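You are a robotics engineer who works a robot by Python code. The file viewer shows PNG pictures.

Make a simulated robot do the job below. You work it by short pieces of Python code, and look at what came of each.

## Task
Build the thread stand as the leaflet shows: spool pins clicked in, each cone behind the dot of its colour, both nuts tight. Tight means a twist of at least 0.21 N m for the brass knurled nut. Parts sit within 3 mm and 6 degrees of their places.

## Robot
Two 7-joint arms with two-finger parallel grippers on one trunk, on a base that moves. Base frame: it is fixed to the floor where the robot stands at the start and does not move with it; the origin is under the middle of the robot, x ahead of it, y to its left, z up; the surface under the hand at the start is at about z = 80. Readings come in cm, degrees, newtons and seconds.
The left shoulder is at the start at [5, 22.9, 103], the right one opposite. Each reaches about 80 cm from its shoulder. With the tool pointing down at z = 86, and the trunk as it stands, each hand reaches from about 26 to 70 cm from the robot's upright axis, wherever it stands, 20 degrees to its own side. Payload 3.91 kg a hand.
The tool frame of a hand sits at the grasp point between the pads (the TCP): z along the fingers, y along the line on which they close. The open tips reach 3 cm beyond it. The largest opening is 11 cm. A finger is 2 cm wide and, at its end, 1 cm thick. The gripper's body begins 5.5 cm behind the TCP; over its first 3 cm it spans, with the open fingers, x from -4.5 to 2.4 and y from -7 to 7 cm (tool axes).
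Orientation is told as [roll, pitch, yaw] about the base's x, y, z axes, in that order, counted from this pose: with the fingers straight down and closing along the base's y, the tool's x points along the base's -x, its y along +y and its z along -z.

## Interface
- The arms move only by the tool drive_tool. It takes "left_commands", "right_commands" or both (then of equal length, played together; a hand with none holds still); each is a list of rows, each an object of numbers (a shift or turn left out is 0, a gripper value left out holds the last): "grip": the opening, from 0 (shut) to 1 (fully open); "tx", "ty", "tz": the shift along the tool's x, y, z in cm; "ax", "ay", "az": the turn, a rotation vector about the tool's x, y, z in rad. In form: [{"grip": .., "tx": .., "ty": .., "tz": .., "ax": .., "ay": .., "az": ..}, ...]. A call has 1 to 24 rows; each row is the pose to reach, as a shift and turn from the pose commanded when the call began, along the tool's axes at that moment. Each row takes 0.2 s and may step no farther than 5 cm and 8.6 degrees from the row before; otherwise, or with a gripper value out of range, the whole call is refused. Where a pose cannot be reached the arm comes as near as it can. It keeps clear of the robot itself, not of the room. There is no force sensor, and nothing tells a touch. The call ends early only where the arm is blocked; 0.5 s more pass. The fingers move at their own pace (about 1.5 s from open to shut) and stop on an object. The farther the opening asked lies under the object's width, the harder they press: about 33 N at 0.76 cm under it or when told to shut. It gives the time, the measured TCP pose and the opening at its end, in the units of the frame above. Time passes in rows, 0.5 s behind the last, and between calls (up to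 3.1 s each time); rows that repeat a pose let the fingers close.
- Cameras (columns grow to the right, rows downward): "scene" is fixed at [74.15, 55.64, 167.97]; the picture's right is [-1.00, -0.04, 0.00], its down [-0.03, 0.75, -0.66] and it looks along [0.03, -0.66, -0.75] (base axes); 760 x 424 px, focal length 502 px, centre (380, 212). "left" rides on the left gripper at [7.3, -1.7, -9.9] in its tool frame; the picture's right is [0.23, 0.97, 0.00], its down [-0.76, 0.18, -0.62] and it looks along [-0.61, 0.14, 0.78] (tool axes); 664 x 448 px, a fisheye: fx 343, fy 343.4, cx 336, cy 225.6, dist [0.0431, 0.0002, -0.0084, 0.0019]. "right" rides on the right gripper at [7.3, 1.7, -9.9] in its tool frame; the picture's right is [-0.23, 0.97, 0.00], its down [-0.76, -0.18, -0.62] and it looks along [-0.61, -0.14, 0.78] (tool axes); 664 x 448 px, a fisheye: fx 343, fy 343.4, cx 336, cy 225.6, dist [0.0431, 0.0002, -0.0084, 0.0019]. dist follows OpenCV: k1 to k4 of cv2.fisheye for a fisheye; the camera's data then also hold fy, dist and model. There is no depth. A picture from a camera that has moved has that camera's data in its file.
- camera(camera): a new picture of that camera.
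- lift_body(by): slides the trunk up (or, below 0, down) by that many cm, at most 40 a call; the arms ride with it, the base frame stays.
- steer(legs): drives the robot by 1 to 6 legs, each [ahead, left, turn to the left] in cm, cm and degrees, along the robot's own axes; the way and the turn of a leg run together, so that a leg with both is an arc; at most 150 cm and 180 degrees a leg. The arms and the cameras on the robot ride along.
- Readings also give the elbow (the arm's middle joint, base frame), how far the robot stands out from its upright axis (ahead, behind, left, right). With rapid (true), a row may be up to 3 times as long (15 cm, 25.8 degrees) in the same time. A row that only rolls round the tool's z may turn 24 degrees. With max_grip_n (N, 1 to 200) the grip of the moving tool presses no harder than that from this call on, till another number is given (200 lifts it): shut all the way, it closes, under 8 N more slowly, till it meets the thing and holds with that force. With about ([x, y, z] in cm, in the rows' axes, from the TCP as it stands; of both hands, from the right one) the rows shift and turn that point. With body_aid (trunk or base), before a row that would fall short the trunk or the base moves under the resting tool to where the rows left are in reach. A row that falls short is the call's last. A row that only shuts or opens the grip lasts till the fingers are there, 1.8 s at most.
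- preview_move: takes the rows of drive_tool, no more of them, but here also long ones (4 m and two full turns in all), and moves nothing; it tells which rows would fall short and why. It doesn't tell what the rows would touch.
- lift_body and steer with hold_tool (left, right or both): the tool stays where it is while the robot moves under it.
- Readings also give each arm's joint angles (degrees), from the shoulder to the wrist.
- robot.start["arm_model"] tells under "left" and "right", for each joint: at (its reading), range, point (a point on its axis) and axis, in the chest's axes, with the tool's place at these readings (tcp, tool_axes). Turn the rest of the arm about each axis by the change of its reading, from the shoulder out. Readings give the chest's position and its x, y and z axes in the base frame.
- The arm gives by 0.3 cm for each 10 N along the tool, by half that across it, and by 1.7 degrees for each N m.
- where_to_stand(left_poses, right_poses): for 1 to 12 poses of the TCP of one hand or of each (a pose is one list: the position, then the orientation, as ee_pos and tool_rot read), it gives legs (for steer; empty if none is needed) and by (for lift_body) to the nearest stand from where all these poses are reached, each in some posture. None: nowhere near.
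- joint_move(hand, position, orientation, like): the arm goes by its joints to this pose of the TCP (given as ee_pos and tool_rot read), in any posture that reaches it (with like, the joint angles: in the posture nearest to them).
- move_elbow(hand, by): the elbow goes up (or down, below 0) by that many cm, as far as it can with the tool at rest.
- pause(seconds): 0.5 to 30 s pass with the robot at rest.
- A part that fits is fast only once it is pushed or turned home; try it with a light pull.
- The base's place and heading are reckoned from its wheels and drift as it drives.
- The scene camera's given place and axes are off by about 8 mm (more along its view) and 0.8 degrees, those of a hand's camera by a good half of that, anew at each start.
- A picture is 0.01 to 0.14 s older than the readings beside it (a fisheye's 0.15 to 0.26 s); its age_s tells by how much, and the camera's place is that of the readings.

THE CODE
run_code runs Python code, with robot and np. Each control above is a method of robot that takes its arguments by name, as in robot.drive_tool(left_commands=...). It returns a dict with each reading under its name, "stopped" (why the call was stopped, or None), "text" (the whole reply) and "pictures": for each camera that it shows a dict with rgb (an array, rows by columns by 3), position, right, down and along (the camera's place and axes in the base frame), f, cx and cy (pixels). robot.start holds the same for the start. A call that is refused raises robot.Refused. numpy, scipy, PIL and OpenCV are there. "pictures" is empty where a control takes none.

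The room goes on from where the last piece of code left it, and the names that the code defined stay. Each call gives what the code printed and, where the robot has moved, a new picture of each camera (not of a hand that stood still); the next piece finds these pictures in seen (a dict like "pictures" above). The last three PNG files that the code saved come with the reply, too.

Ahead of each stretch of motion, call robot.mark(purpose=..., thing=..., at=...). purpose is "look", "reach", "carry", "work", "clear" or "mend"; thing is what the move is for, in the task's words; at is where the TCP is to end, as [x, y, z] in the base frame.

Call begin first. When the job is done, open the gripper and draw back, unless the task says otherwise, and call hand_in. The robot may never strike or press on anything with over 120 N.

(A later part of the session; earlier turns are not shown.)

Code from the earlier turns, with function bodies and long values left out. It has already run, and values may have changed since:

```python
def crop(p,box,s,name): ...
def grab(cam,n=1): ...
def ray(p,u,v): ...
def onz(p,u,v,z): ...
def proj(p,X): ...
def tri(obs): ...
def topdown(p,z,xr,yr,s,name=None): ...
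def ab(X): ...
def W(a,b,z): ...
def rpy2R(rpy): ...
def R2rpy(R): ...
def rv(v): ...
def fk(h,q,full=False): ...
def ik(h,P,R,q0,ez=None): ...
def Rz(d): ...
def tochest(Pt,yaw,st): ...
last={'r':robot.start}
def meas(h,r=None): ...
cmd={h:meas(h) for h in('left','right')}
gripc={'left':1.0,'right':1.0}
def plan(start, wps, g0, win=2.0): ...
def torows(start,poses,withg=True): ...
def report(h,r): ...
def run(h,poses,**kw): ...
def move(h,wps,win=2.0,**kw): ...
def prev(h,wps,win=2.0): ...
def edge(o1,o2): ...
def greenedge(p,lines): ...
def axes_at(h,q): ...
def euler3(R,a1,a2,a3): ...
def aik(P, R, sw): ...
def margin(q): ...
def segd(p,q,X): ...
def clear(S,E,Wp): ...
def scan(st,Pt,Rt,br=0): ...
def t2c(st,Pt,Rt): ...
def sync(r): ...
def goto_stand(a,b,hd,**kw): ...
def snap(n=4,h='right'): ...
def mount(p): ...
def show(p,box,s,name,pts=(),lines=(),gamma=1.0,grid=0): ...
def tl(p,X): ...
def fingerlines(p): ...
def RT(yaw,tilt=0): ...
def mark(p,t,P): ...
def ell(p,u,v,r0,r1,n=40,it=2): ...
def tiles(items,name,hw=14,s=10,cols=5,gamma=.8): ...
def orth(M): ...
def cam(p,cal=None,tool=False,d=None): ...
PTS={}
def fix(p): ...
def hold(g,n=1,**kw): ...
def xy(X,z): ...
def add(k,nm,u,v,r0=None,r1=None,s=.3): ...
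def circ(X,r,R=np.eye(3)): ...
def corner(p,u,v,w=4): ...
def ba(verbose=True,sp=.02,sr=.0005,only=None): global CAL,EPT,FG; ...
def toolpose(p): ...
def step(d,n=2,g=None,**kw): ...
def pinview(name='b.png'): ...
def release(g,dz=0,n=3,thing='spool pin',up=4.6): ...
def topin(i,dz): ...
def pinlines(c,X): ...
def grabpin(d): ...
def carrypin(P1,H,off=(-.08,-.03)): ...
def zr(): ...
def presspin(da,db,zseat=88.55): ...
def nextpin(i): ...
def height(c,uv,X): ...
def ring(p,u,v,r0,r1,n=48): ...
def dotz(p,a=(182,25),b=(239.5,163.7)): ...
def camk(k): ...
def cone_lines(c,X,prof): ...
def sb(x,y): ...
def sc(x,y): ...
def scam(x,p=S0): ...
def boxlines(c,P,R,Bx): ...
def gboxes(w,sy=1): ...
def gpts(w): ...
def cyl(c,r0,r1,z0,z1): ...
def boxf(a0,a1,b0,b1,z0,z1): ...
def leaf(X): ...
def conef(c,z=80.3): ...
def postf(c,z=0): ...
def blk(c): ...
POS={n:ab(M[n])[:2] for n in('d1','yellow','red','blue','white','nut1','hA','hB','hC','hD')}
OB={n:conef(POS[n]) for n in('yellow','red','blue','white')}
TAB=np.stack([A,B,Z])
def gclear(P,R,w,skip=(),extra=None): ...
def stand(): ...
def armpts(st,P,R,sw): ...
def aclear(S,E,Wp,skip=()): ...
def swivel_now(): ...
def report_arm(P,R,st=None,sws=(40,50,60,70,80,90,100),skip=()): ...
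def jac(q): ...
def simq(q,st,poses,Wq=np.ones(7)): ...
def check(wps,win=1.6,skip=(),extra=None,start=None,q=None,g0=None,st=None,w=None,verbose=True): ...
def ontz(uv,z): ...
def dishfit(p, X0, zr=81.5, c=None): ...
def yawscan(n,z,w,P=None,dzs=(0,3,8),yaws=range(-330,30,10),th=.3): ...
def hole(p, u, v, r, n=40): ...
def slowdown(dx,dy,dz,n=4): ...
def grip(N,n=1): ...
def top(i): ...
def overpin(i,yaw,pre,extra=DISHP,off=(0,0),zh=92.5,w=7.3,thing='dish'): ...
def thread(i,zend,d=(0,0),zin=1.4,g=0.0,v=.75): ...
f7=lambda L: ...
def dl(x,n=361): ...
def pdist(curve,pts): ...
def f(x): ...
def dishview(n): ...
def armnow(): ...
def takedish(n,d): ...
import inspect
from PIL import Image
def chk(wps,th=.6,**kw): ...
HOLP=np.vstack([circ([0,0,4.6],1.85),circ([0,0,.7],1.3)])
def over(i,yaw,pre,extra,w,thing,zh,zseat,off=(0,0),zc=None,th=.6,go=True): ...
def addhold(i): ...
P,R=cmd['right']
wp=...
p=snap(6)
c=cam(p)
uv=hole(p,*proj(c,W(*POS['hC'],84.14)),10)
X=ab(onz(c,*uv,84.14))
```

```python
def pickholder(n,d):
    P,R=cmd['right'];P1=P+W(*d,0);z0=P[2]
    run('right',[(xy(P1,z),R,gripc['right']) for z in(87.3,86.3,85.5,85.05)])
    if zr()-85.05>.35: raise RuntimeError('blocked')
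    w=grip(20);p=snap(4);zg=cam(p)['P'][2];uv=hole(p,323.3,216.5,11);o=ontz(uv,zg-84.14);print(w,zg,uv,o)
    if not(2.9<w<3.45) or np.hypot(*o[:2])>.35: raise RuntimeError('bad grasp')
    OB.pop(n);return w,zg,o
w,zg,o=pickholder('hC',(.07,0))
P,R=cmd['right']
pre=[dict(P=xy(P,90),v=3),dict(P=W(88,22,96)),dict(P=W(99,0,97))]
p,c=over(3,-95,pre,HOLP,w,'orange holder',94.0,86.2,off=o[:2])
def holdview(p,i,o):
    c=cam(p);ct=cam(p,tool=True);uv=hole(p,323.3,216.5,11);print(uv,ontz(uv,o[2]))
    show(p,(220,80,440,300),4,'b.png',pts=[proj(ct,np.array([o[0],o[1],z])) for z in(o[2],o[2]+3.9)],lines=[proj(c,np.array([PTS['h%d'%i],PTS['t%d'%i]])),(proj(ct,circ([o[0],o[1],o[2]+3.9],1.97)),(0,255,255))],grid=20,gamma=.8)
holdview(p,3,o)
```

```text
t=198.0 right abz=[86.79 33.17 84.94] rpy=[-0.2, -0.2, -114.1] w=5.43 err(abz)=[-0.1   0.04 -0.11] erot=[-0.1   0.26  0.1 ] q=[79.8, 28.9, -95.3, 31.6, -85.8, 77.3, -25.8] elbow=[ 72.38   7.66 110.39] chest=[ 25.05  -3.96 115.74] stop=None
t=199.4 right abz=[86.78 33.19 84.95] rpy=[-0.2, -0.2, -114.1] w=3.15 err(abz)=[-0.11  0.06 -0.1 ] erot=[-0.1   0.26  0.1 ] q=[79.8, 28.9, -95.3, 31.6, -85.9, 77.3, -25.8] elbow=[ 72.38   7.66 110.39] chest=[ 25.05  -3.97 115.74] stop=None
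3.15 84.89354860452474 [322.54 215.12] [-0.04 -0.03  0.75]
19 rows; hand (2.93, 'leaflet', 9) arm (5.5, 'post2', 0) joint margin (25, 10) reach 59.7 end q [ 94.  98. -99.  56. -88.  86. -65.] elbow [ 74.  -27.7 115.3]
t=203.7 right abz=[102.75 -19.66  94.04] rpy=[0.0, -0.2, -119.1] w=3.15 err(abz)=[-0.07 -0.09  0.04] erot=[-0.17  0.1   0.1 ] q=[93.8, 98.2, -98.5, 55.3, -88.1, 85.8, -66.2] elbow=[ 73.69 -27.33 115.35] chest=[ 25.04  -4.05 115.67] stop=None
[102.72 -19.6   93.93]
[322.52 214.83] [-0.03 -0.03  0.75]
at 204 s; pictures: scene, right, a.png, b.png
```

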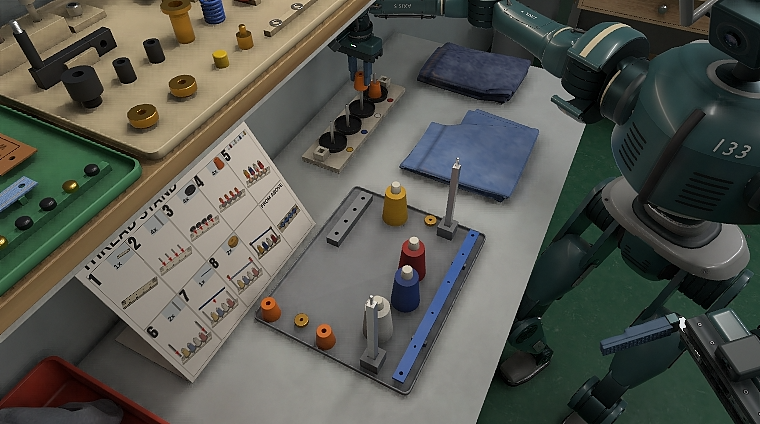

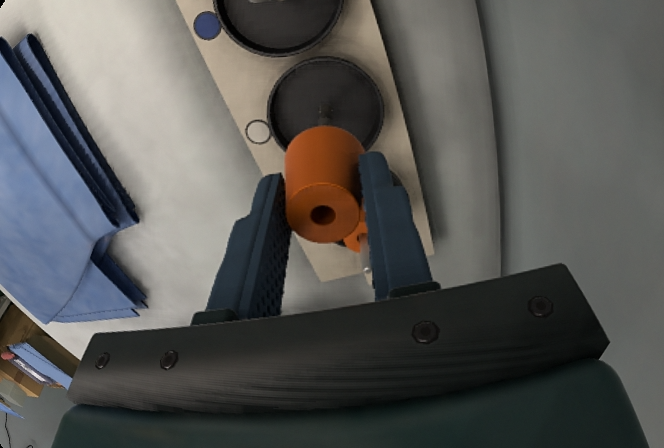

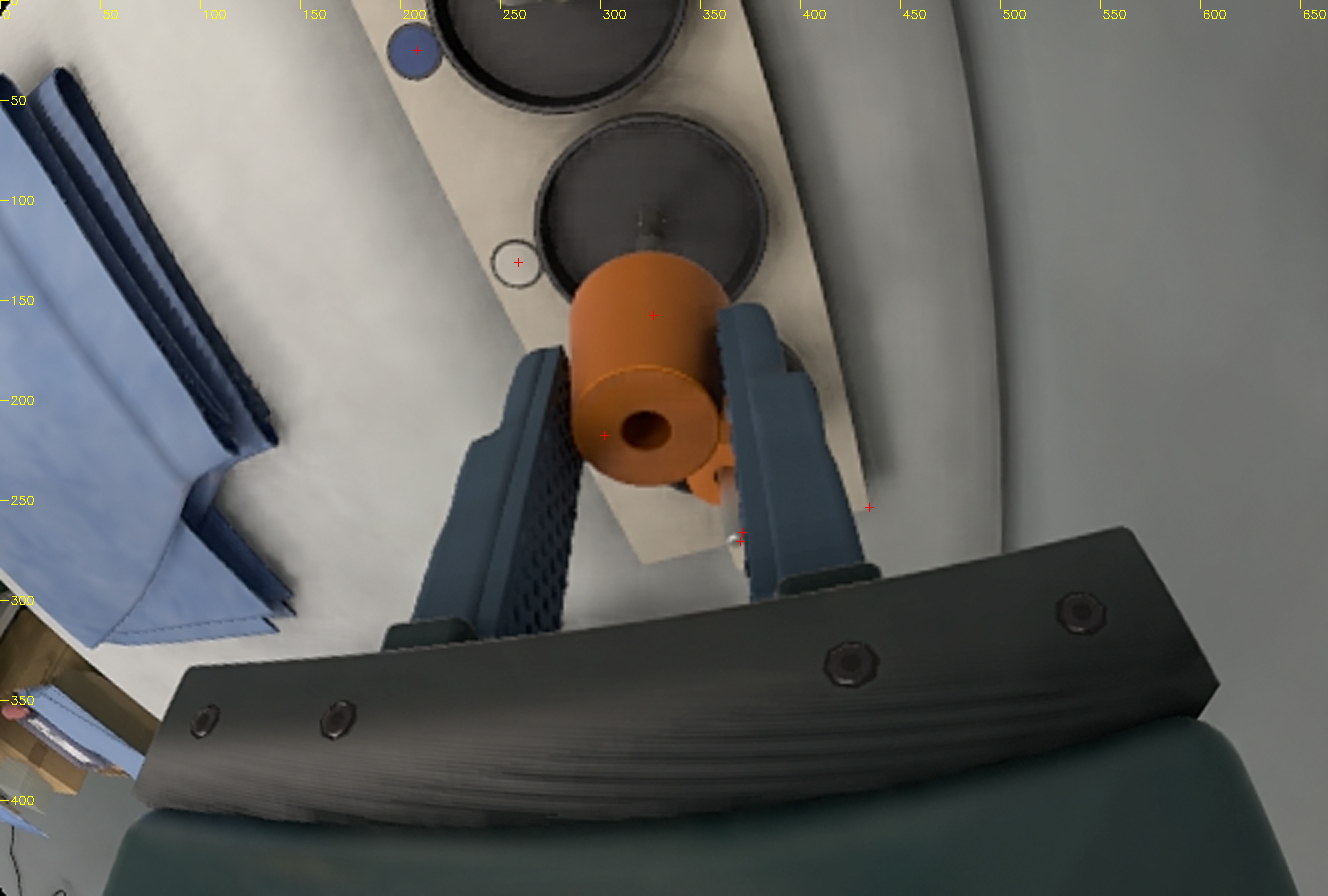

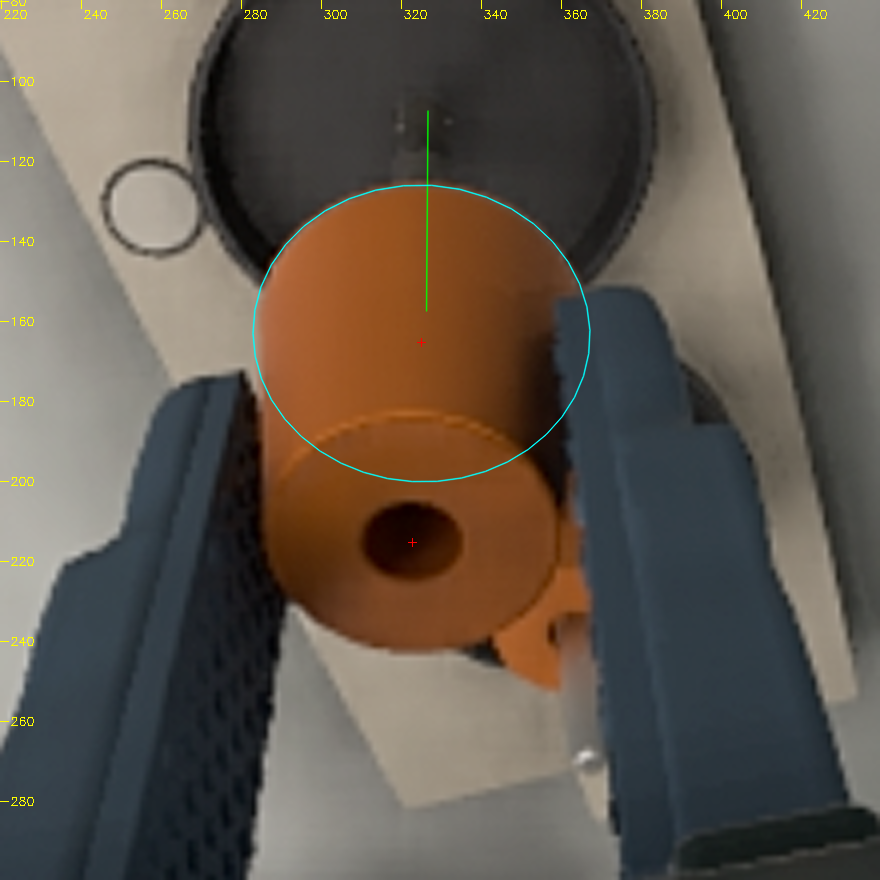

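```python
thread(3,86.3,d=(0,-.02),zin=1.6,v=1.0)
p=snap(4);c=cam(p);print(ab(c['P']))
show(p,(180,60,480,330),3,'a.png',grid=20,gamma=.8)
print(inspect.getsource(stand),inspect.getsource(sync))
print(stand())
```

```text
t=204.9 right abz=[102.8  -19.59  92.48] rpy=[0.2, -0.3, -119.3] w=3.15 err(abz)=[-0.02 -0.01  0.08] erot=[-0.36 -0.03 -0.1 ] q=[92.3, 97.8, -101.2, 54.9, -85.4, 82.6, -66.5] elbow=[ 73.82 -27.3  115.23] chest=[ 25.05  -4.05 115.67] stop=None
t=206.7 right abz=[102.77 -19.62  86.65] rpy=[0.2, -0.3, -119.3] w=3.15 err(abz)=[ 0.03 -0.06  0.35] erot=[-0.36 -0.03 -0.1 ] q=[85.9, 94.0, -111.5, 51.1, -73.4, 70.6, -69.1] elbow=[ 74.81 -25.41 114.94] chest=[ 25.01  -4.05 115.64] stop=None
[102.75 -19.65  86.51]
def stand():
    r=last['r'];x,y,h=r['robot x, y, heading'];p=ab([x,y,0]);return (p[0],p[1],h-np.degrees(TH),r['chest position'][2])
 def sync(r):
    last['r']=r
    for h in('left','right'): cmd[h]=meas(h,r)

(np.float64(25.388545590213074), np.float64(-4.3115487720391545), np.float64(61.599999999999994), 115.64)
at 207 s; pictures: scene, right, a.png
```

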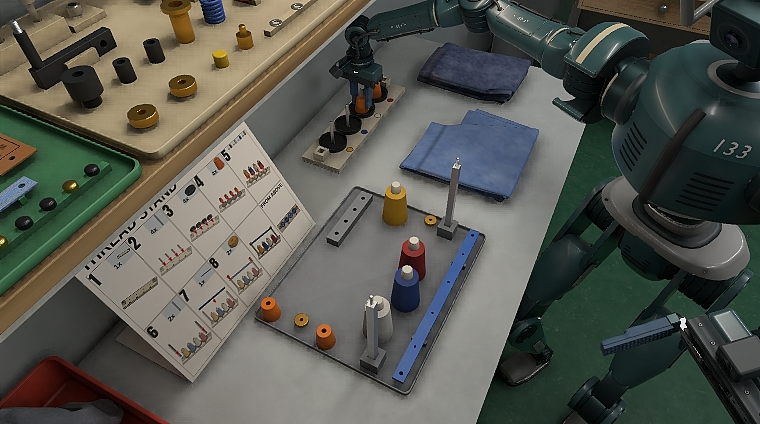

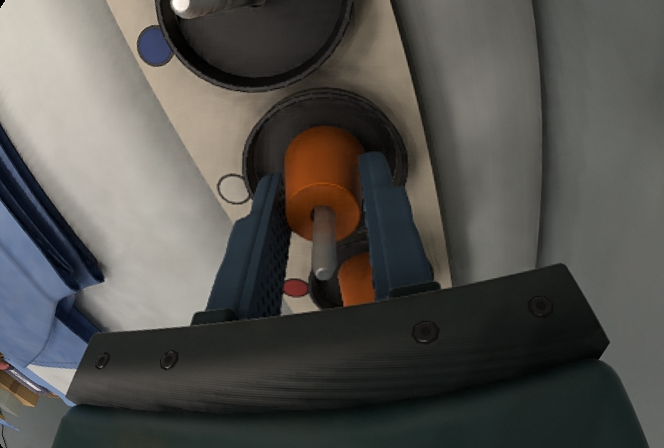

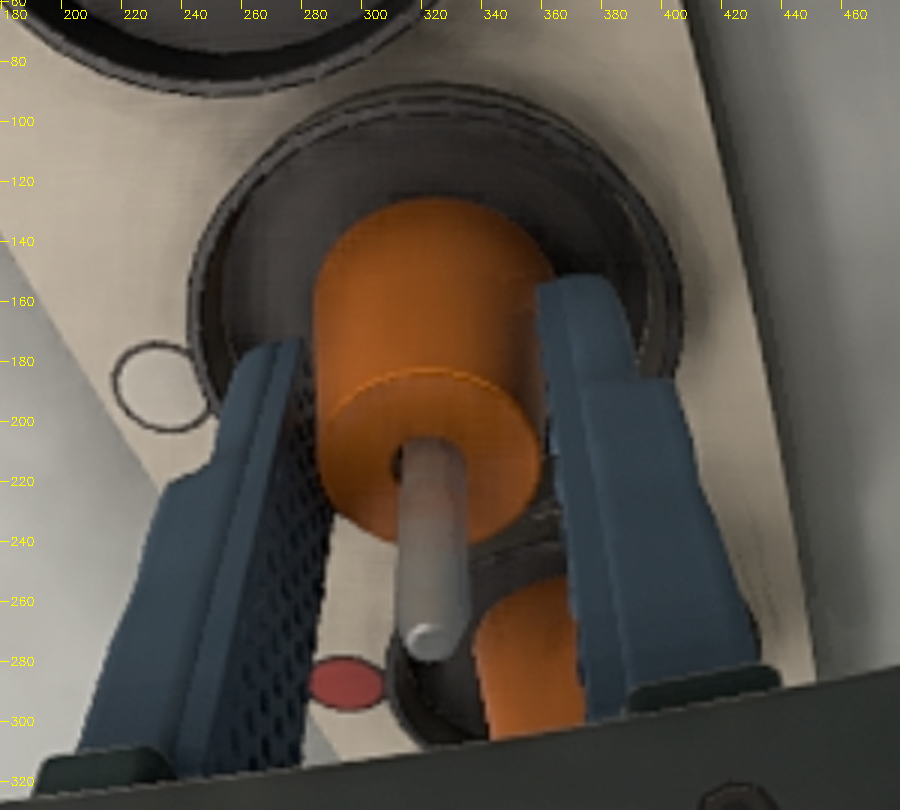

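```python
addhold(3)
P,R=cmd['right']
wp=[dict(P=xy(P,92.3),g=.5,v=3.5),dict(P=W(100,-12,95.5)),dict(P=W(88,10,96),R=RT(-90))]
o=chk(wp,g0=.5,skip=['dish3','plate'],th=.5)
for bb in(10,11,12):
    st=(25.3,bb,61.6,115.7);d=W(-.1,bb+4.3,0);print('stand',bb)
    o2=check([dict(P=W(87.5,40,94)),dict(P=W(*POS['hA'],92)),dict(P=W(*POS['hA'],85),v=2)],start=(o['start'][0]+d,o['start'][1]),q=o['q'],g0=.5,st=st,skip=['hA','rim'])
    o3=check([dict(P=W(*POS['hA'],90)),dict(P=W(86,38,95)),dict(P=W(88,20,96)),dict(P=W(99,0,97)),dict(P=xy(top(2),96),R=RT(-95)),dict(P=xy(top(2),86.3),v=1)],**o2,st=st,skip=['hA','pin2','rim','dish2'],w=3.2,extra=HOLP)
    o4=check([dict(P=xy(top(2),93)),dict(P=W(96,2,95.5)),dict(P=W(85,22,96),R=RT(-90)),dict(P=W(*POS['hB'],94)),dict(P=W(*POS['hB'],85),v=2)],**o3,st=st,skip=['hB','pin2','rim','dish2'],w=5.4)
```

```text
12 rows; hand (1.19, 'hold3', 0) arm (7.0, 'wall', 0) joint margin (26, 7) reach 56.3 end q [ 93.  79. -94.  92. -90.  88. -16.] elbow [ 78.  -18.4 115.9]
stand 10
11 rows; hand (1.39, 'nut1', 10) arm (6.0, 'post2', 10) joint margin (27, 0) reach 59.1 end q [ 80.  33. -95.  37. -87.  77. -25.] elbow [ 74.   19.5 110.7]
28 rows; hand (0.48, 'plate', 27) arm (6.3, 'post2', 0) joint margin (24, 12) reach 58.9 end q [  92.   97. -120.   46.  -70.   71.  -78.] elbow [ 74.1 -13.1 114.6]
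23 rows; hand (0.9, 'nut1', 22) arm (5.6, 'post1', 22) joint margin (26, 5) reach 57.5 end q [ 82.  40. -98.  73. -92.  75.   5.] elbow [ 75.9  16.3 111.8]
stand 11
10 rows; hand (1.39, 'nut1', 9) arm (6.1, 'post2', 9) joint margin (27, 0) reach 58.4 end q [ 80.  36. -95.  42. -87.  77. -23.] elbow [ 74.8  19.1 110.9]
28 rows; hand (0.48, 'plate', 27) arm (6.5, 'post2', 0) joint margin (24, 11) reach 58.2 end q [  93.   97. -121.   44.  -70.   71.  -80.] elbow [ 74.  -12.2 114.5]
23 rows; hand (0.9, 'nut1', 22) arm (5.6, 'post1', 22) joint margin (26, 5) reach 57.8 end q [ 82.  42. -99.  75. -92.  75.   5.] elbow [ 76.3  16.4 111.9]
stand 12
10 rows; hand (1.39, 'nut1', 9) arm (6.3, 'post2', 9) joint margin (27, 0) reach 57.7 end q [ 80.  39. -95.  46. -87.  76. -21.] elbow [ 75.5  18.9 111.1]
28 rows; hand (0.48, 'plate', 27) arm (6.6, 'post2', 0) joint margin (24, 11) reach 58.3 end q [  94.   97. -123.   42.  -69.   71.  -82.] elbow [ 74.  -11.2 114.4]
23 rows; hand (0.9, 'nut1', 22) arm (5.6, 'post1', 22) joint margin (26, 5) reach 58.1 end q [ 82.  44. -99.  78. -93.  75.   6.] elbow [ 76.7  16.4 112. ]
at 207 s; pictures: none, as the robot has not moved
```

```python
r=last['r'];print([k for k in r.keys()]);print(r['text'][:1500])
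pl=robot.camera(camera='left')['pictures']['left']
Image.fromarray(pl['rgb']).resize((1328,896),Image.LANCZOS).save('a.png');print(ab(pl['position']),TAB@np.array(pl['along']))
```

```text
['stopped', 'text', 'time_s', 'left_ee_pos', 'left_tool_rot', 'left_gripper_width', 'left_joint angles', 'left_elbow', 'right_ee_pos', 'right_tool_rot', 'right_gripper_width', 'right_joint angles', 'right_elbow', "right joints allow a turn about the tool's z of", 'trunk travel left (down, up)', 'robot x, y, heading', 'stands out', 'chest position', 'chest axes', 'pictures']
time_s: 206.7
left_ee_pos: [47.49, 34.04, 118.08]
left_tool_rot: [0.4, -72.0, 13.0]
left_gripper_width: 11.02
left_joint angles: [99.6, 74.4, -82.9, 128.1, -124.5, 42.2, -131.5]
left_elbow: [1.18, 36.83, 117.51]
right_ee_pos: [85.7, -60.02, 86.65]
right_tool_rot: [0.2, -0.3, -119.3]
right_gripper_width: 3.15
right_joint angles: [85.9, 94.0, -111.5, 51.1, -73.4, 70.6, -69.1]
right_elbow: [57.82, -53.84, 114.94]
right joints allow a turn about the tool's z of: [240.0, -100.0]
trunk travel left (down, up): [-37.8, 12.5]
robot x, y, heading: [21.39, -14.34, 37.4]
stands out: [55.5, 29.5, 58.6, 81.8]
chest position: [21.15, -13.95, 115.64]
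chest axes: [[0.7935, 0.6086, 0.0003], [-0.6086, 0.7935, -0.0008], [-0.0007, 0.0004, 1.0]]
[ 21.18  42.01 114.09] [0.65 0.68 0.34]
at 207 s; pictures: a.png
```

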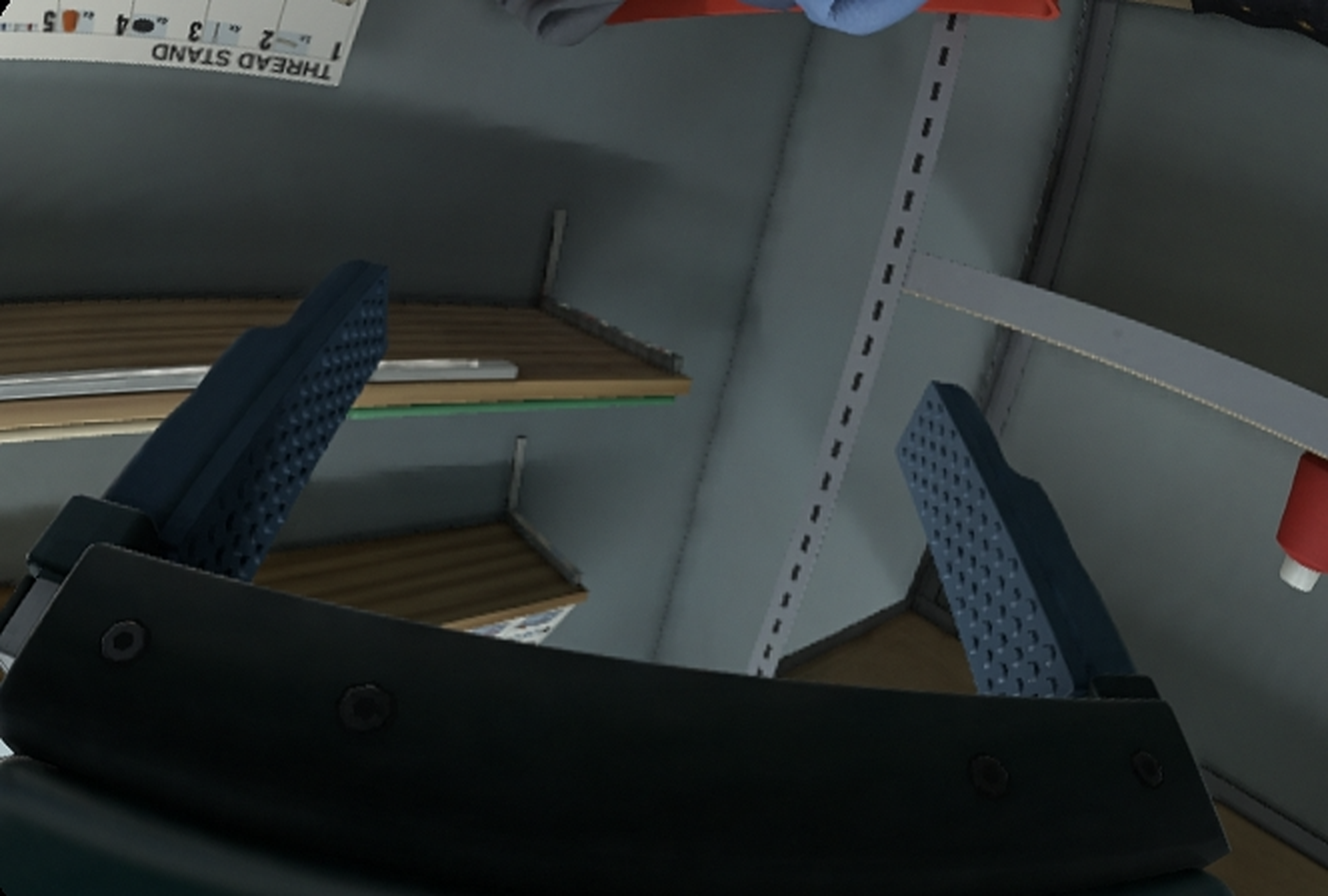

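```python
run('right',release(.5,.1,n=2,thing='orange holder',up=6))
mark('reach','orange holder',W(*POS['hA'],84.9))
move('right',wp,win=1.6)
r=goto_stand(25.25,11,61.6);report('right',r)
EP=4
wp=[dict(P=W(87.5,40,94),R=RT(-90)),dict(P=W(*POS['hA'],92)),dict(P=W(*POS['hA'],88.6),v=2)]
chk(wp,th=1.2);move('right',wp,win=1.6)
p=snap(6);c=cam(p);print(ab(c['P']))
uv=hole(p,*proj(c,W(*POS['hA'],84.14)),10);X=ab(onz(c,*uv,84.14));print(uv,X)
show(p,(0,0,664,448),2,'a.png',pts=[uv]+[proj(c,W(*POS[n],84.14)) for n in('hA','hB')]+[proj(c,W(*POS['nut1'],81.5))],grid=50,gamma=.8)
```

```text
t=207.4 right abz=[102.72 -19.67  86.56] rpy=[0.0, -0.3, -119.1] w=5.43 err(abz)=[-0.02 -0.11  0.16] erot=[-0.26  0.15  0.1 ] q=[85.9, 94.1, -111.5, 51.3, -73.4, 70.6, -69.0] elbow=[ 74.81 -25.41 114.94] chest=[ 25.07  -4.06 115.62] stop=None
t=210.3 right abz=[87.86 10.06 95.92] rpy=[-0.2, -0.1, -114.5] w=5.43 err(abz)=[-0.14  0.06 -0.08] erot=[-0.01  0.22 -0.3 ] q=[96.9, 79.8, -99.5, 92.1, -88.7, 87.4, -15.9] elbow=[ 77.96 -18.09 116.41] chest=[ 25.19  -4.06 115.85] stop=None
stand [25.06 11.58] 61.7 None
t=212.1 right abz=[87.74 25.4  95.95] rpy=[-0.2, -0.1, -114.3] w=5.43 err(abz)=[0. 0. 0.] erot=[0. 0. 0.] q=[96.9, 79.8, -99.5, 92.1, -88.7, 87.4, -16.0] elbow=[ 77.2   -2.45 116.43] chest=[ 25.04  11.46 115.8 ] stop=None
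9 rows; hand (1.95, 'hA', 8) arm (7.6, 'post2', 8) joint margin (28, 0) reach 57.6 end q [ 85.  40. -99.  47. -84.  78. -21.] elbow [ 75.5  18.5 113.4]
t=214.4 right abz=[88.21 45.51 88.67] rpy=[-0.1, 0.0, -114.3] w=5.43 err(abz)=[0.19 0.26 0.07] erot=[ 0.04  0.09 -0.1 ] q=[84.3, 39.0, -96.9, 45.6, -85.8, 79.4, -21.7] elbow=[ 75.25  18.97 113.01] chest=[ 25.04  11.52 115.8 ] stop=None
[88.1  45.45 88.6 ]
[324.46 169.58] [88.02 45.3  84.14]
at 214 s; pictures: scene, right, left, a.png
```

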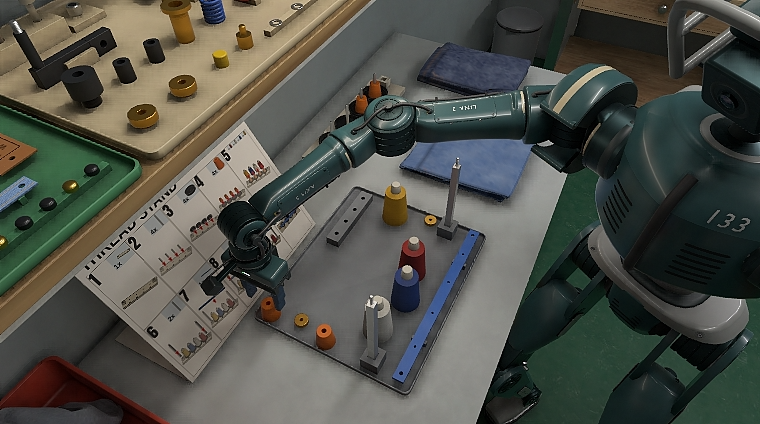

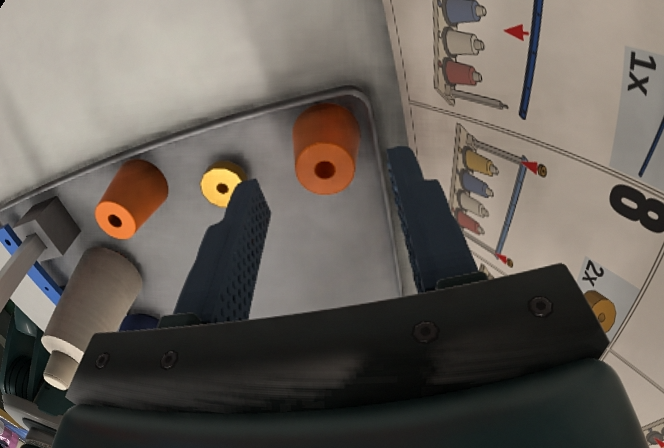

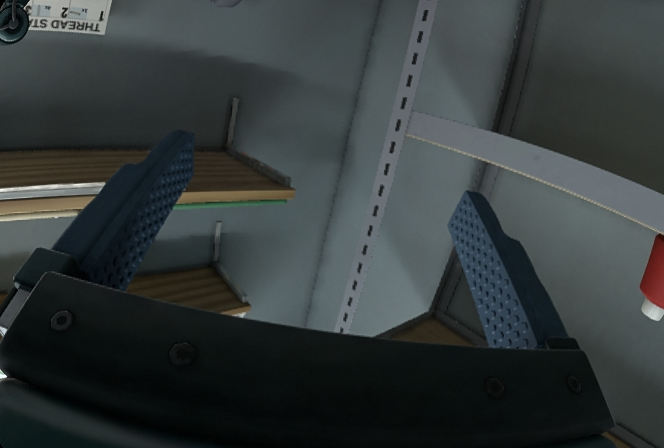

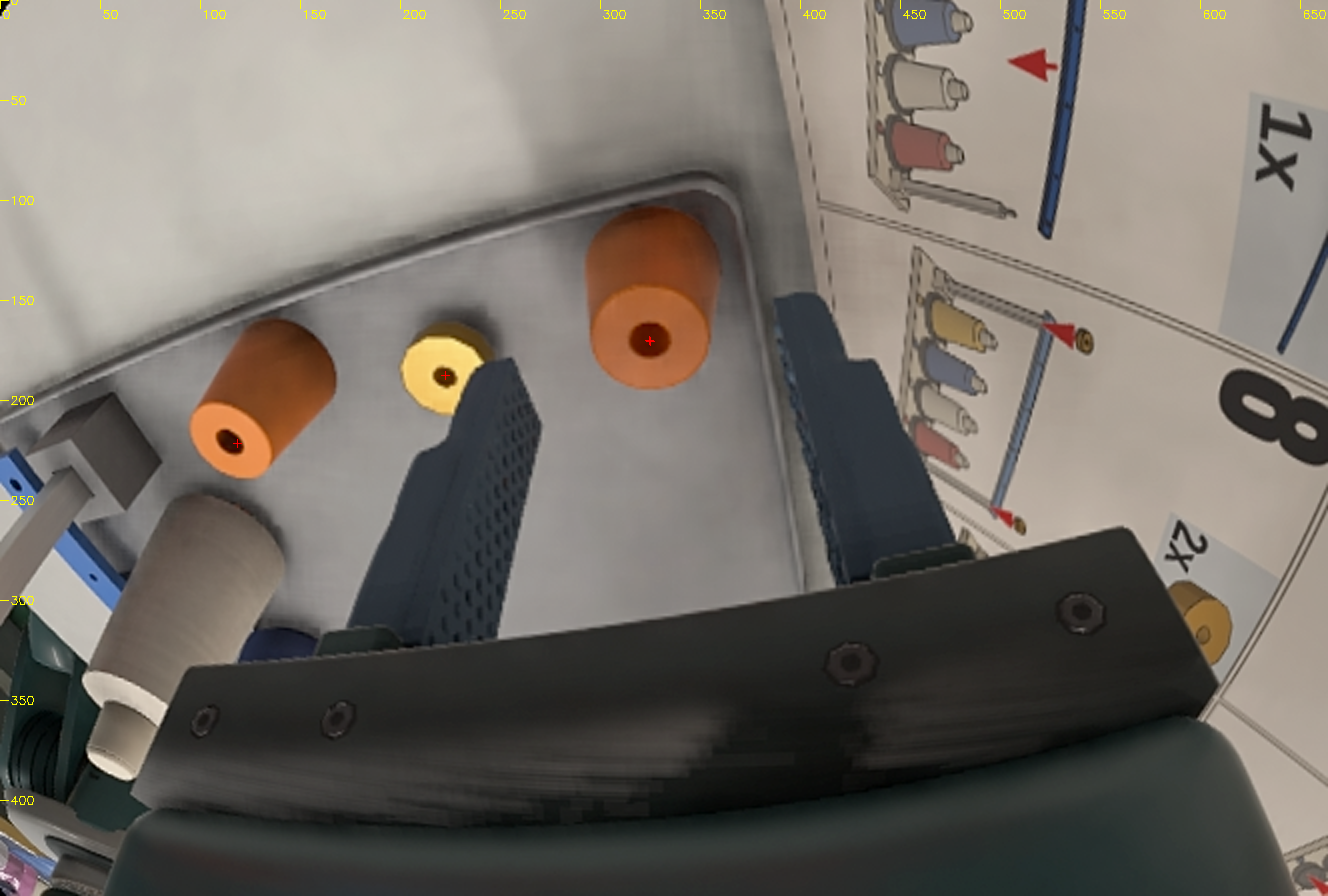

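```python
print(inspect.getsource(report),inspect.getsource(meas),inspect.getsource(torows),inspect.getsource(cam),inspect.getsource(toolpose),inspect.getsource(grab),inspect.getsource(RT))
print(ab(cmd['right'][0]))
```

```text
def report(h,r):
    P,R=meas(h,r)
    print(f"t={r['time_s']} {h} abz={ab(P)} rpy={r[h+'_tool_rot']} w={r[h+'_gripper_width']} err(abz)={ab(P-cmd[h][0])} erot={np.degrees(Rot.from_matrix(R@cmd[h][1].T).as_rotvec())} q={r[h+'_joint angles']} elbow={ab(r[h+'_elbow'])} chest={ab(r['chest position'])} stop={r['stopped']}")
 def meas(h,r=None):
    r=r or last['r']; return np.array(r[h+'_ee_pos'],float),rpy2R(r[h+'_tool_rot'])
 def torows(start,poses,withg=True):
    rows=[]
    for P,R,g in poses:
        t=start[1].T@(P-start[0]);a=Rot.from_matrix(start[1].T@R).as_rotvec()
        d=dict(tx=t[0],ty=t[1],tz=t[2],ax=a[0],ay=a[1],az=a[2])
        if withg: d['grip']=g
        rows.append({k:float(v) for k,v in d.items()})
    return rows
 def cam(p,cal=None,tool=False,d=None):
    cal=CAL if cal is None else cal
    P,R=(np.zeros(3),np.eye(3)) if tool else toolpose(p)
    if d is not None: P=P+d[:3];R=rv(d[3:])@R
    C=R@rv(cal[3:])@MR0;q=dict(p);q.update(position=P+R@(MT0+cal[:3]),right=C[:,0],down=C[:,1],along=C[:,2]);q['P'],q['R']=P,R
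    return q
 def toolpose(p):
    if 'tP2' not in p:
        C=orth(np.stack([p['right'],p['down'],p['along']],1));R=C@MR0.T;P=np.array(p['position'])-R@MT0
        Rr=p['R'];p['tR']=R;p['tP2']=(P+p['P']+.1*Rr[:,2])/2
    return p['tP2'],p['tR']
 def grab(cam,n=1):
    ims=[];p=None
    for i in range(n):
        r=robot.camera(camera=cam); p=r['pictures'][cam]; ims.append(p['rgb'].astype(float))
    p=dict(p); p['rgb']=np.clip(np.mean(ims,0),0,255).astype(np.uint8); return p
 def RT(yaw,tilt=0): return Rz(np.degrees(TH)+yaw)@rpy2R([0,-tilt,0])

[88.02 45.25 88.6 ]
at 214 s; pictures: none, as the robot has not moved
```

```python
cmd['right']=(cmd['right'][0]+W(.15,.2,.1),cmd['right'][1])
w,zg,o=pickholder('hA',(-.08,-.13))
P,R=cmd['right']
pre=[dict(P=xy(P,90),v=3),dict(P=W(86,38,95)),dict(P=W(88,20,96)),dict(P=W(99,0,97))]
p,c=over(2,-95,pre,HOLP,w,'orange holder',94.0,86.3,off=o[:2])
holdview(p,2,o)
```

```text
t=215.4 right abz=[88.09 45.36 85.02] rpy=[-0.1, 0.0, -114.3] w=5.43 err(abz)=[ 0.    0.04 -0.03] erot=[ 0.04  0.09 -0.1 ] q=[80.3, 37.5, -96.9, 42.8, -85.8, 75.8, -23.0] elbow=[ 74.51  19.32 111.27] chest=[ 25.03  11.56 115.77] stop=None
t=216.8 right abz=[88.07 45.37 85.02] rpy=[-0.1, 0.0, -114.3] w=3.26 err(abz)=[-0.01  0.05 -0.03] erot=[ 0.04  0.09 -0.1 ] q=[80.3, 37.5, -96.9, 42.8, -85.8, 75.7, -23.0] elbow=[ 74.51  19.32 111.27] chest=[ 25.03  11.54 115.77] stop=None
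3.26 84.95626656907652 [322.44 213.52] [-0.01 -0.03  0.82]
20 rows; hand (2.82, 'leaflet', 0) arm (6.7, 'post2', 0) joint margin (23, 13) reach 58.0 end q [  96.  102. -100.   47.  -88.   86.  -78.] elbow [ 72.7 -13.1 114.9]
t=221.2 right abz=[102.48 -11.7   93.95] rpy=[-0.2, -0.1, -119.2] w=3.26 err(abz)=[-0.17 -0.14 -0.05] erot=[ 0.01  0.22 -0.  ] q=[100.0, 101.8, -102.7, 46.6, -89.5, 86.5, -78.2] elbow=[ 72.55 -13.18 114.78] chest=[ 24.94  11.45 115.87] stop=None
[102.47 -11.69  93.86]
[322.38 213.24] [ 0.   -0.03  0.82]
at 221 s; pictures: scene, right, a.png, b.png
```

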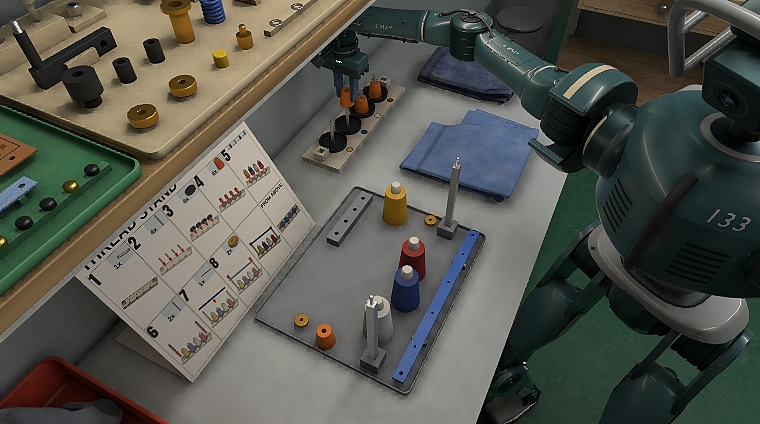

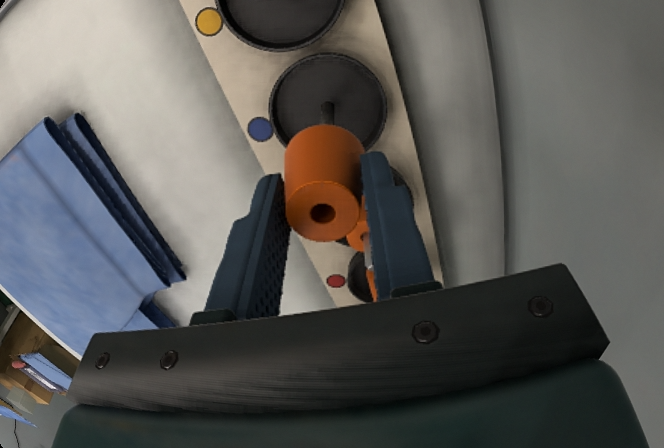

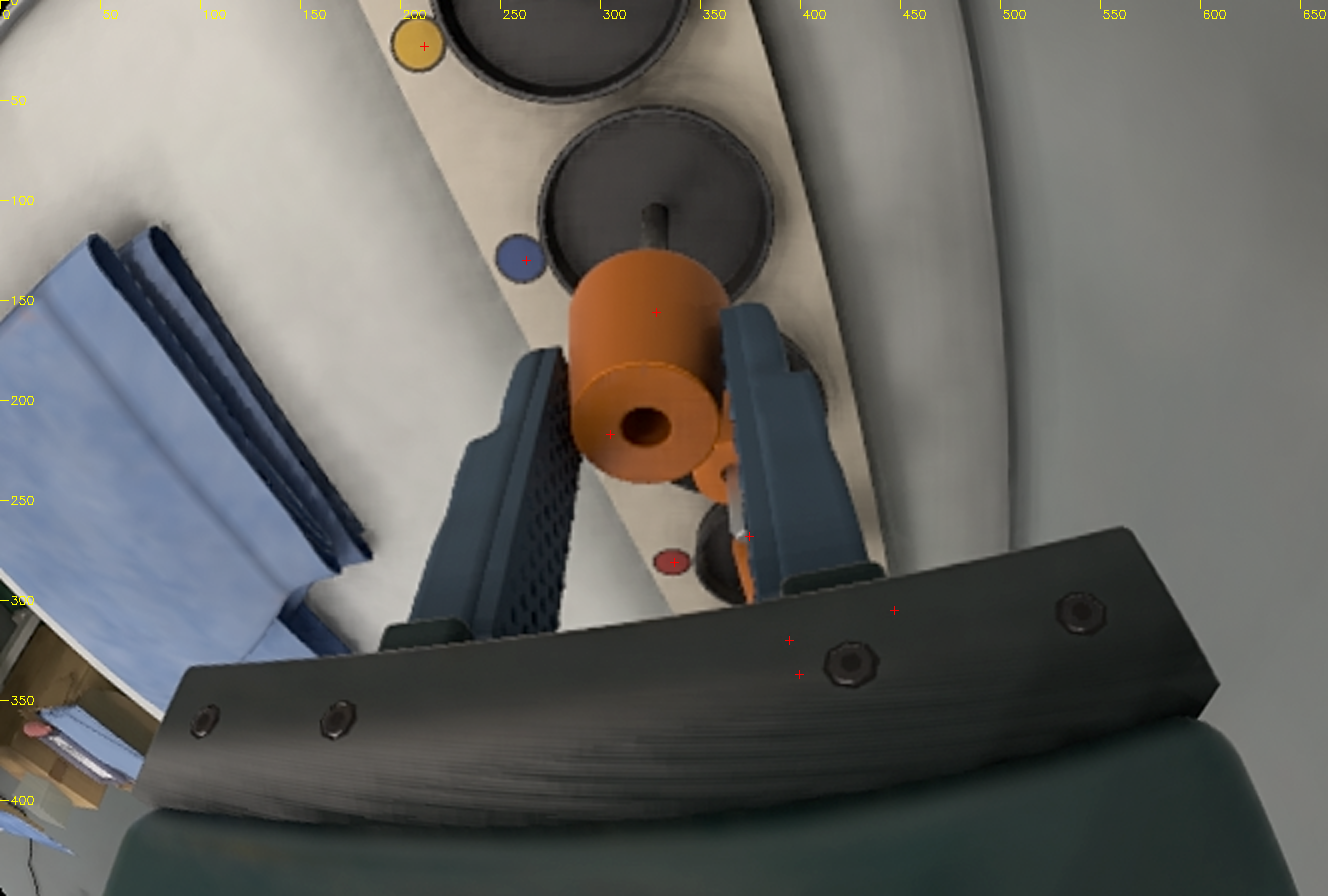

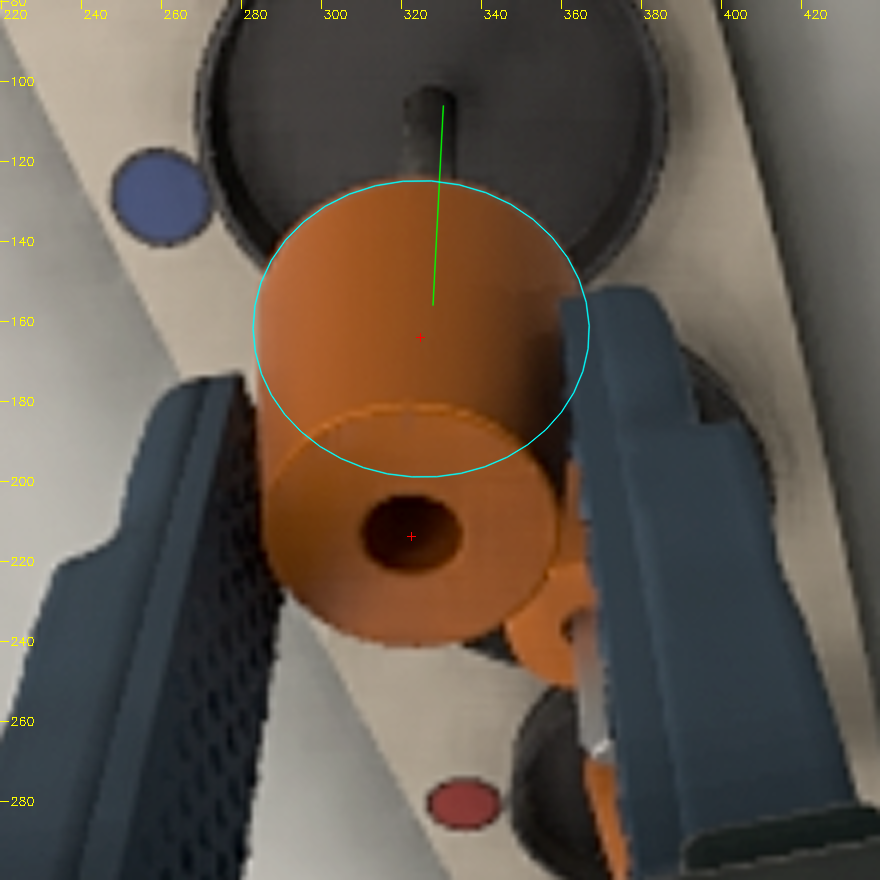

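```python
def dotoff(p,names,rr={}):
    c=cam(p);ds=[]
    for n in names:
        u,v=proj(c,PTS[n]);r0=np.linalg.norm(proj(c,PTS[n]+W(.85,0,0))-[u,v]);r1=np.linalg.norm(proj(c,PTS[n]+W(0,.85,0))-[u,v])
        uv=ring(p,u,v,min(r0,r1)*.6,max(r0,r1)*1.3);d=ab(onz(c,*uv,PTS[n][2])-PTS[n]);print(n,uv,d[:2]);ds.append(d)
    return np.mean(ds,0)
d=dotoff(p,['bdot','ydot','rdot'])
print('pin top',ab(top(2))+d,'holder bottom',ab(c['P']+c['R']@[0,-.03,4.7]))
```

```text
bdot [262.45 127.97] [0.05 0.13]
ydot [211.35  20.47] [0.03 0.15]
rdot [335.73 280.58] [-0.1   0.03]
pin top [102.61 -11.46  88.66] holder bottom [102.44 -11.68  89.16]
at 221 s; pictures: none, as the robot has not moved
```

```python
def blob(p,u,v,r,n=3):
    im=p['rgb'].astype(float);ref=im[int(v)-2:int(v)+3,int(u)-2:int(u)+3].reshape(-1,3).mean(0)
    f=lambda x:x/np.maximum(x.sum(-1,keepdims=True),1)
    D=np.linalg.norm(f(im)-f(ref),axis=2)+np.abs(im.sum(2)-ref.sum())/ref.sum()*.1
    from scipy.ndimage import label
    yy,xx=np.mgrid[:448,:664];m=(D<.045)&(np.hypot(xx-u,yy-v)<r*1.5);L,_=label(m);m=L==L[int(v),int(u)]
    return np.array([xx[m].mean(),yy[m].mean()]),m.sum()
def dotoff(p,names):
    c=cam(p);ds=[]
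    for n in names:
        u,v=proj(c,PTS[n]);r0=np.linalg.norm(proj(c,PTS[n]+W(.85,0,0))-[u,v]);r1=np.linalg.norm(proj(c,PTS[n]+W(0,.85,0))-[u,v])
        uv,A=blob(p,u,v,max(r0,r1));d=ab(onz(c,*uv,PTS[n][2])-PTS[n]);print(n,uv,A,round(np.pi*r0*r1),d[:2]);ds.append(d)
    return np.mean(ds,0)
d=dotoff(p,['bdot','ydot','rdot'])
print('pin top',ab(top(2))+d,'holder bottom',ab(c['P']+c['R']@[0,-.03,4.7]))
```

```text
bdot [259.89 128.88] 326 434 [-0.15  0.13]
ydot [208.75  21.48] 373 540 [-0.16  0.16]
rdot [335.45 280.7 ] 115 178 [-0.13  0.02]
pin top [102.47 -11.46  88.66] holder bottom [102.44 -11.68  89.16]
at 221 s; pictures: none, as the robot has not moved
```

```python
def thread(i,zend,d=(0,0),zin=1.4,g=0.0,v=.75):
    P,R=cmd['right'];e0=zr()-P[2];P1=P+W(*d,0)
    run('right',[(P1+[0,0,-zin*s],R,g) for s in(.1,.35,.68,1)])
    if zr()-cmd['right'][0][2]-e0>.35: raise RuntimeError('blocked')
    P1=cmd['right'][0];lean=(PTS['h%d'%i]-top(i))*.85;P2=xy(P1+lean,zend);n=int(np.ceil((P1[2]-zend)/v))
    s=np.concatenate([np.linspace(0,1-.3/(P1[2]-zend),n+1)[1:],[1]])
    run('right',[(P1+(P2-P1)*t,R,g) for t in s])
thread(2,86.45,d=(.02,.18),zin=1.6,v=1.0)
p=snap(4);c=cam(p);print(ab(c['P']))
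show(p,(180,60,480,330),3,'a.png',grid=20,gamma=.8)
d=dotoff(p,['bdot','ydot'])
```

```text
t=222.3 right abz=[102.44 -11.42  92.29] rpy=[-0.2, -0.1, -119.2] w=3.26 err(abz)=[-0.23 -0.05 -0.11] erot=[ 0.01  0.22 -0.  ] q=[99.5, 101.2, -106.8, 46.2, -86.1, 83.5, -78.2] elbow=[ 72.74 -12.86 114.59] chest=[ 24.94  11.44 115.86] stop=None
t=224.0 right abz=[102.49 -11.48  86.67] rpy=[-0.1, -0.1, -119.2] w=3.26 err(abz)=[-0.22 -0.11  0.22] erot=[-0.04  0.14 -0.  ] q=[97.2, 96.5, -125.6, 41.2, -68.3, 71.2, -82.0] elbow=[ 73.97 -10.94 114.4 ] chest=[ 24.93  11.57 115.86] stop=None
[102.49 -11.5   86.47]
bdot [234.18 188.92] 517 727 [-0.24  0.05]
ydot [155.4   45.81] 680 1033 [-0.26  0.1 ]
at 224 s; pictures: scene, right, a.png
```

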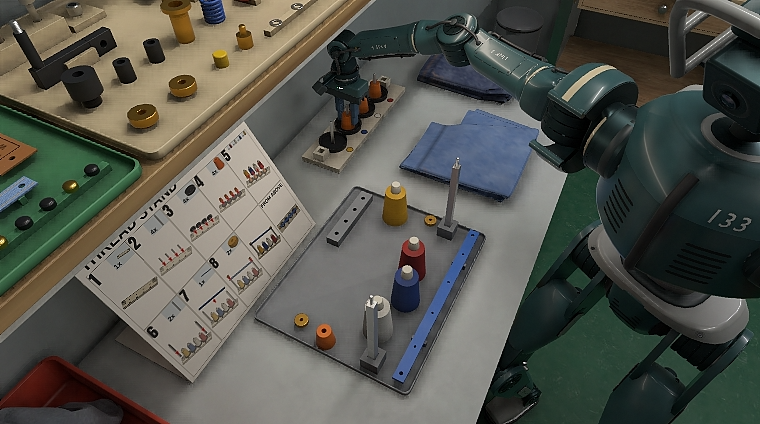

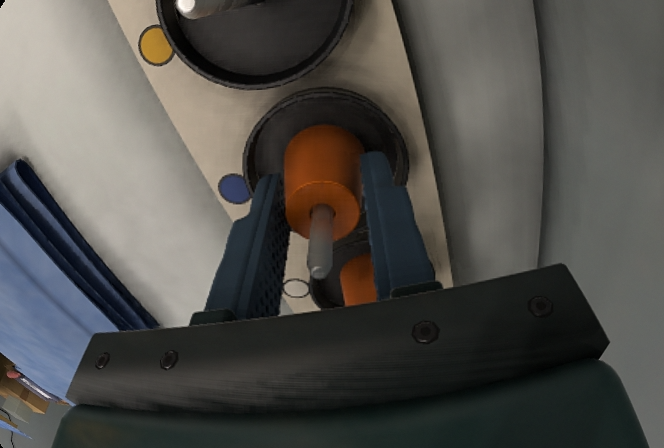

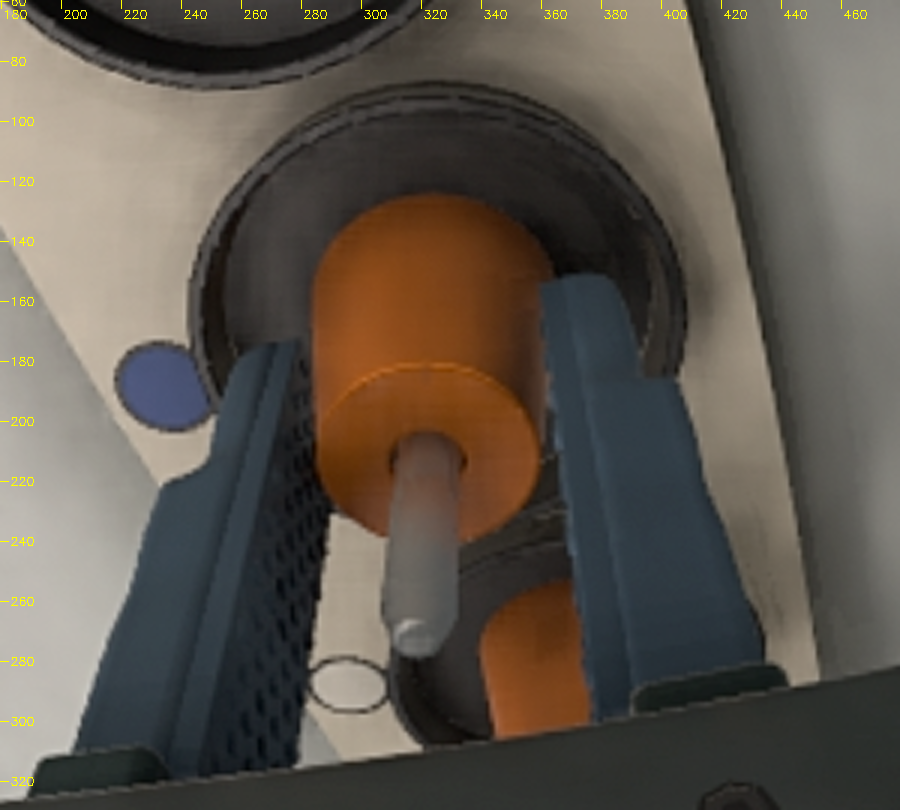

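```python
addhold(2)
P,R=cmd['right']
wp=[dict(P=xy(P,92.3),g=.5,v=3.5),dict(P=W(96,2,95.5)),dict(P=W(85,22,96),R=RT(-90)),dict(P=W(78,42,94.5)),dict(P=W(75.5,45.35,92),v=3),dict(P=W(75.5,45.35,88.5),v=2)]
chk(wp,g0=.5,skip=['dish2','plate'],th=.5);chk(wp,g0=.5,skip=['dish2','plate','hold2','pin2','hB'],th=1.2)
run('right',release(.5,.1,n=2,thing='orange holder',up=6))
mark('reach','orange holder',W(*POS['hB'],84.9))
move('right',wp,win=1.6)
p=snap(6);c=cam(p);print(ab(c['P']))
uv=hole(p,*proj(c,W(*POS['hB'],84.14)),10);X=ab(onz(c,*uv,84.14));print(uv,X)
show(p,(0,0,664,448),2,'a.png',pts=[uv]+[proj(c,W(*POS[n],84.14)) for n in('hB',)]+[proj(c,W(*POS['nut1'],81.5))],grid=50,gamma=.8);pB=p
```

```text
21 rows; hand (1.26, 'hold2', 0) arm (6.6, 'post1', 20) joint margin (25, 6) reach 58.3 end q [  87.   45. -101.   79.  -90.   77.    6.] elbow [ 76.6  16.1 114.3]
21 rows; hand (2.29, 'pin1', 3) arm (6.6, 'post1', 20) joint margin (25, 6) reach 58.3 end q [  87.   45. -101.   79.  -90.   77.    6.] elbow [ 76.6  16.1 114.3]
t=224.6 right abz=[102.59 -11.42  86.47] rpy=[-0.1, -0.1, -119.2] w=5.45 err(abz)=[-0.13 -0.05 -0.08] erot=[-0.04  0.14 -0.  ] q=[97.2, 96.7, -125.4, 41.5, -68.6, 71.1, -81.8] elbow=[ 73.97 -10.94 114.4 ] chest=[ 24.98  11.55 115.84] stop=None
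t=229.3 right abz=[75.35 45.26 88.37] rpy=[0.0, -0.1, -114.1] w=5.45 err(abz)=[-0.15 -0.09 -0.13] erot=[-0.09  0.04  0.1 ] q=[87.4, 44.6, -101.1, 78.9, -89.2, 77.0, 6.0] elbow=[ 76.82  15.92 114.01] chest=[ 25.01  11.51 115.72] stop=None
[75.35 45.26 88.3 ]
[325.18 167.03] [75.38 45.39 84.14]
at 229 s; pictures: scene, right, a.png
```

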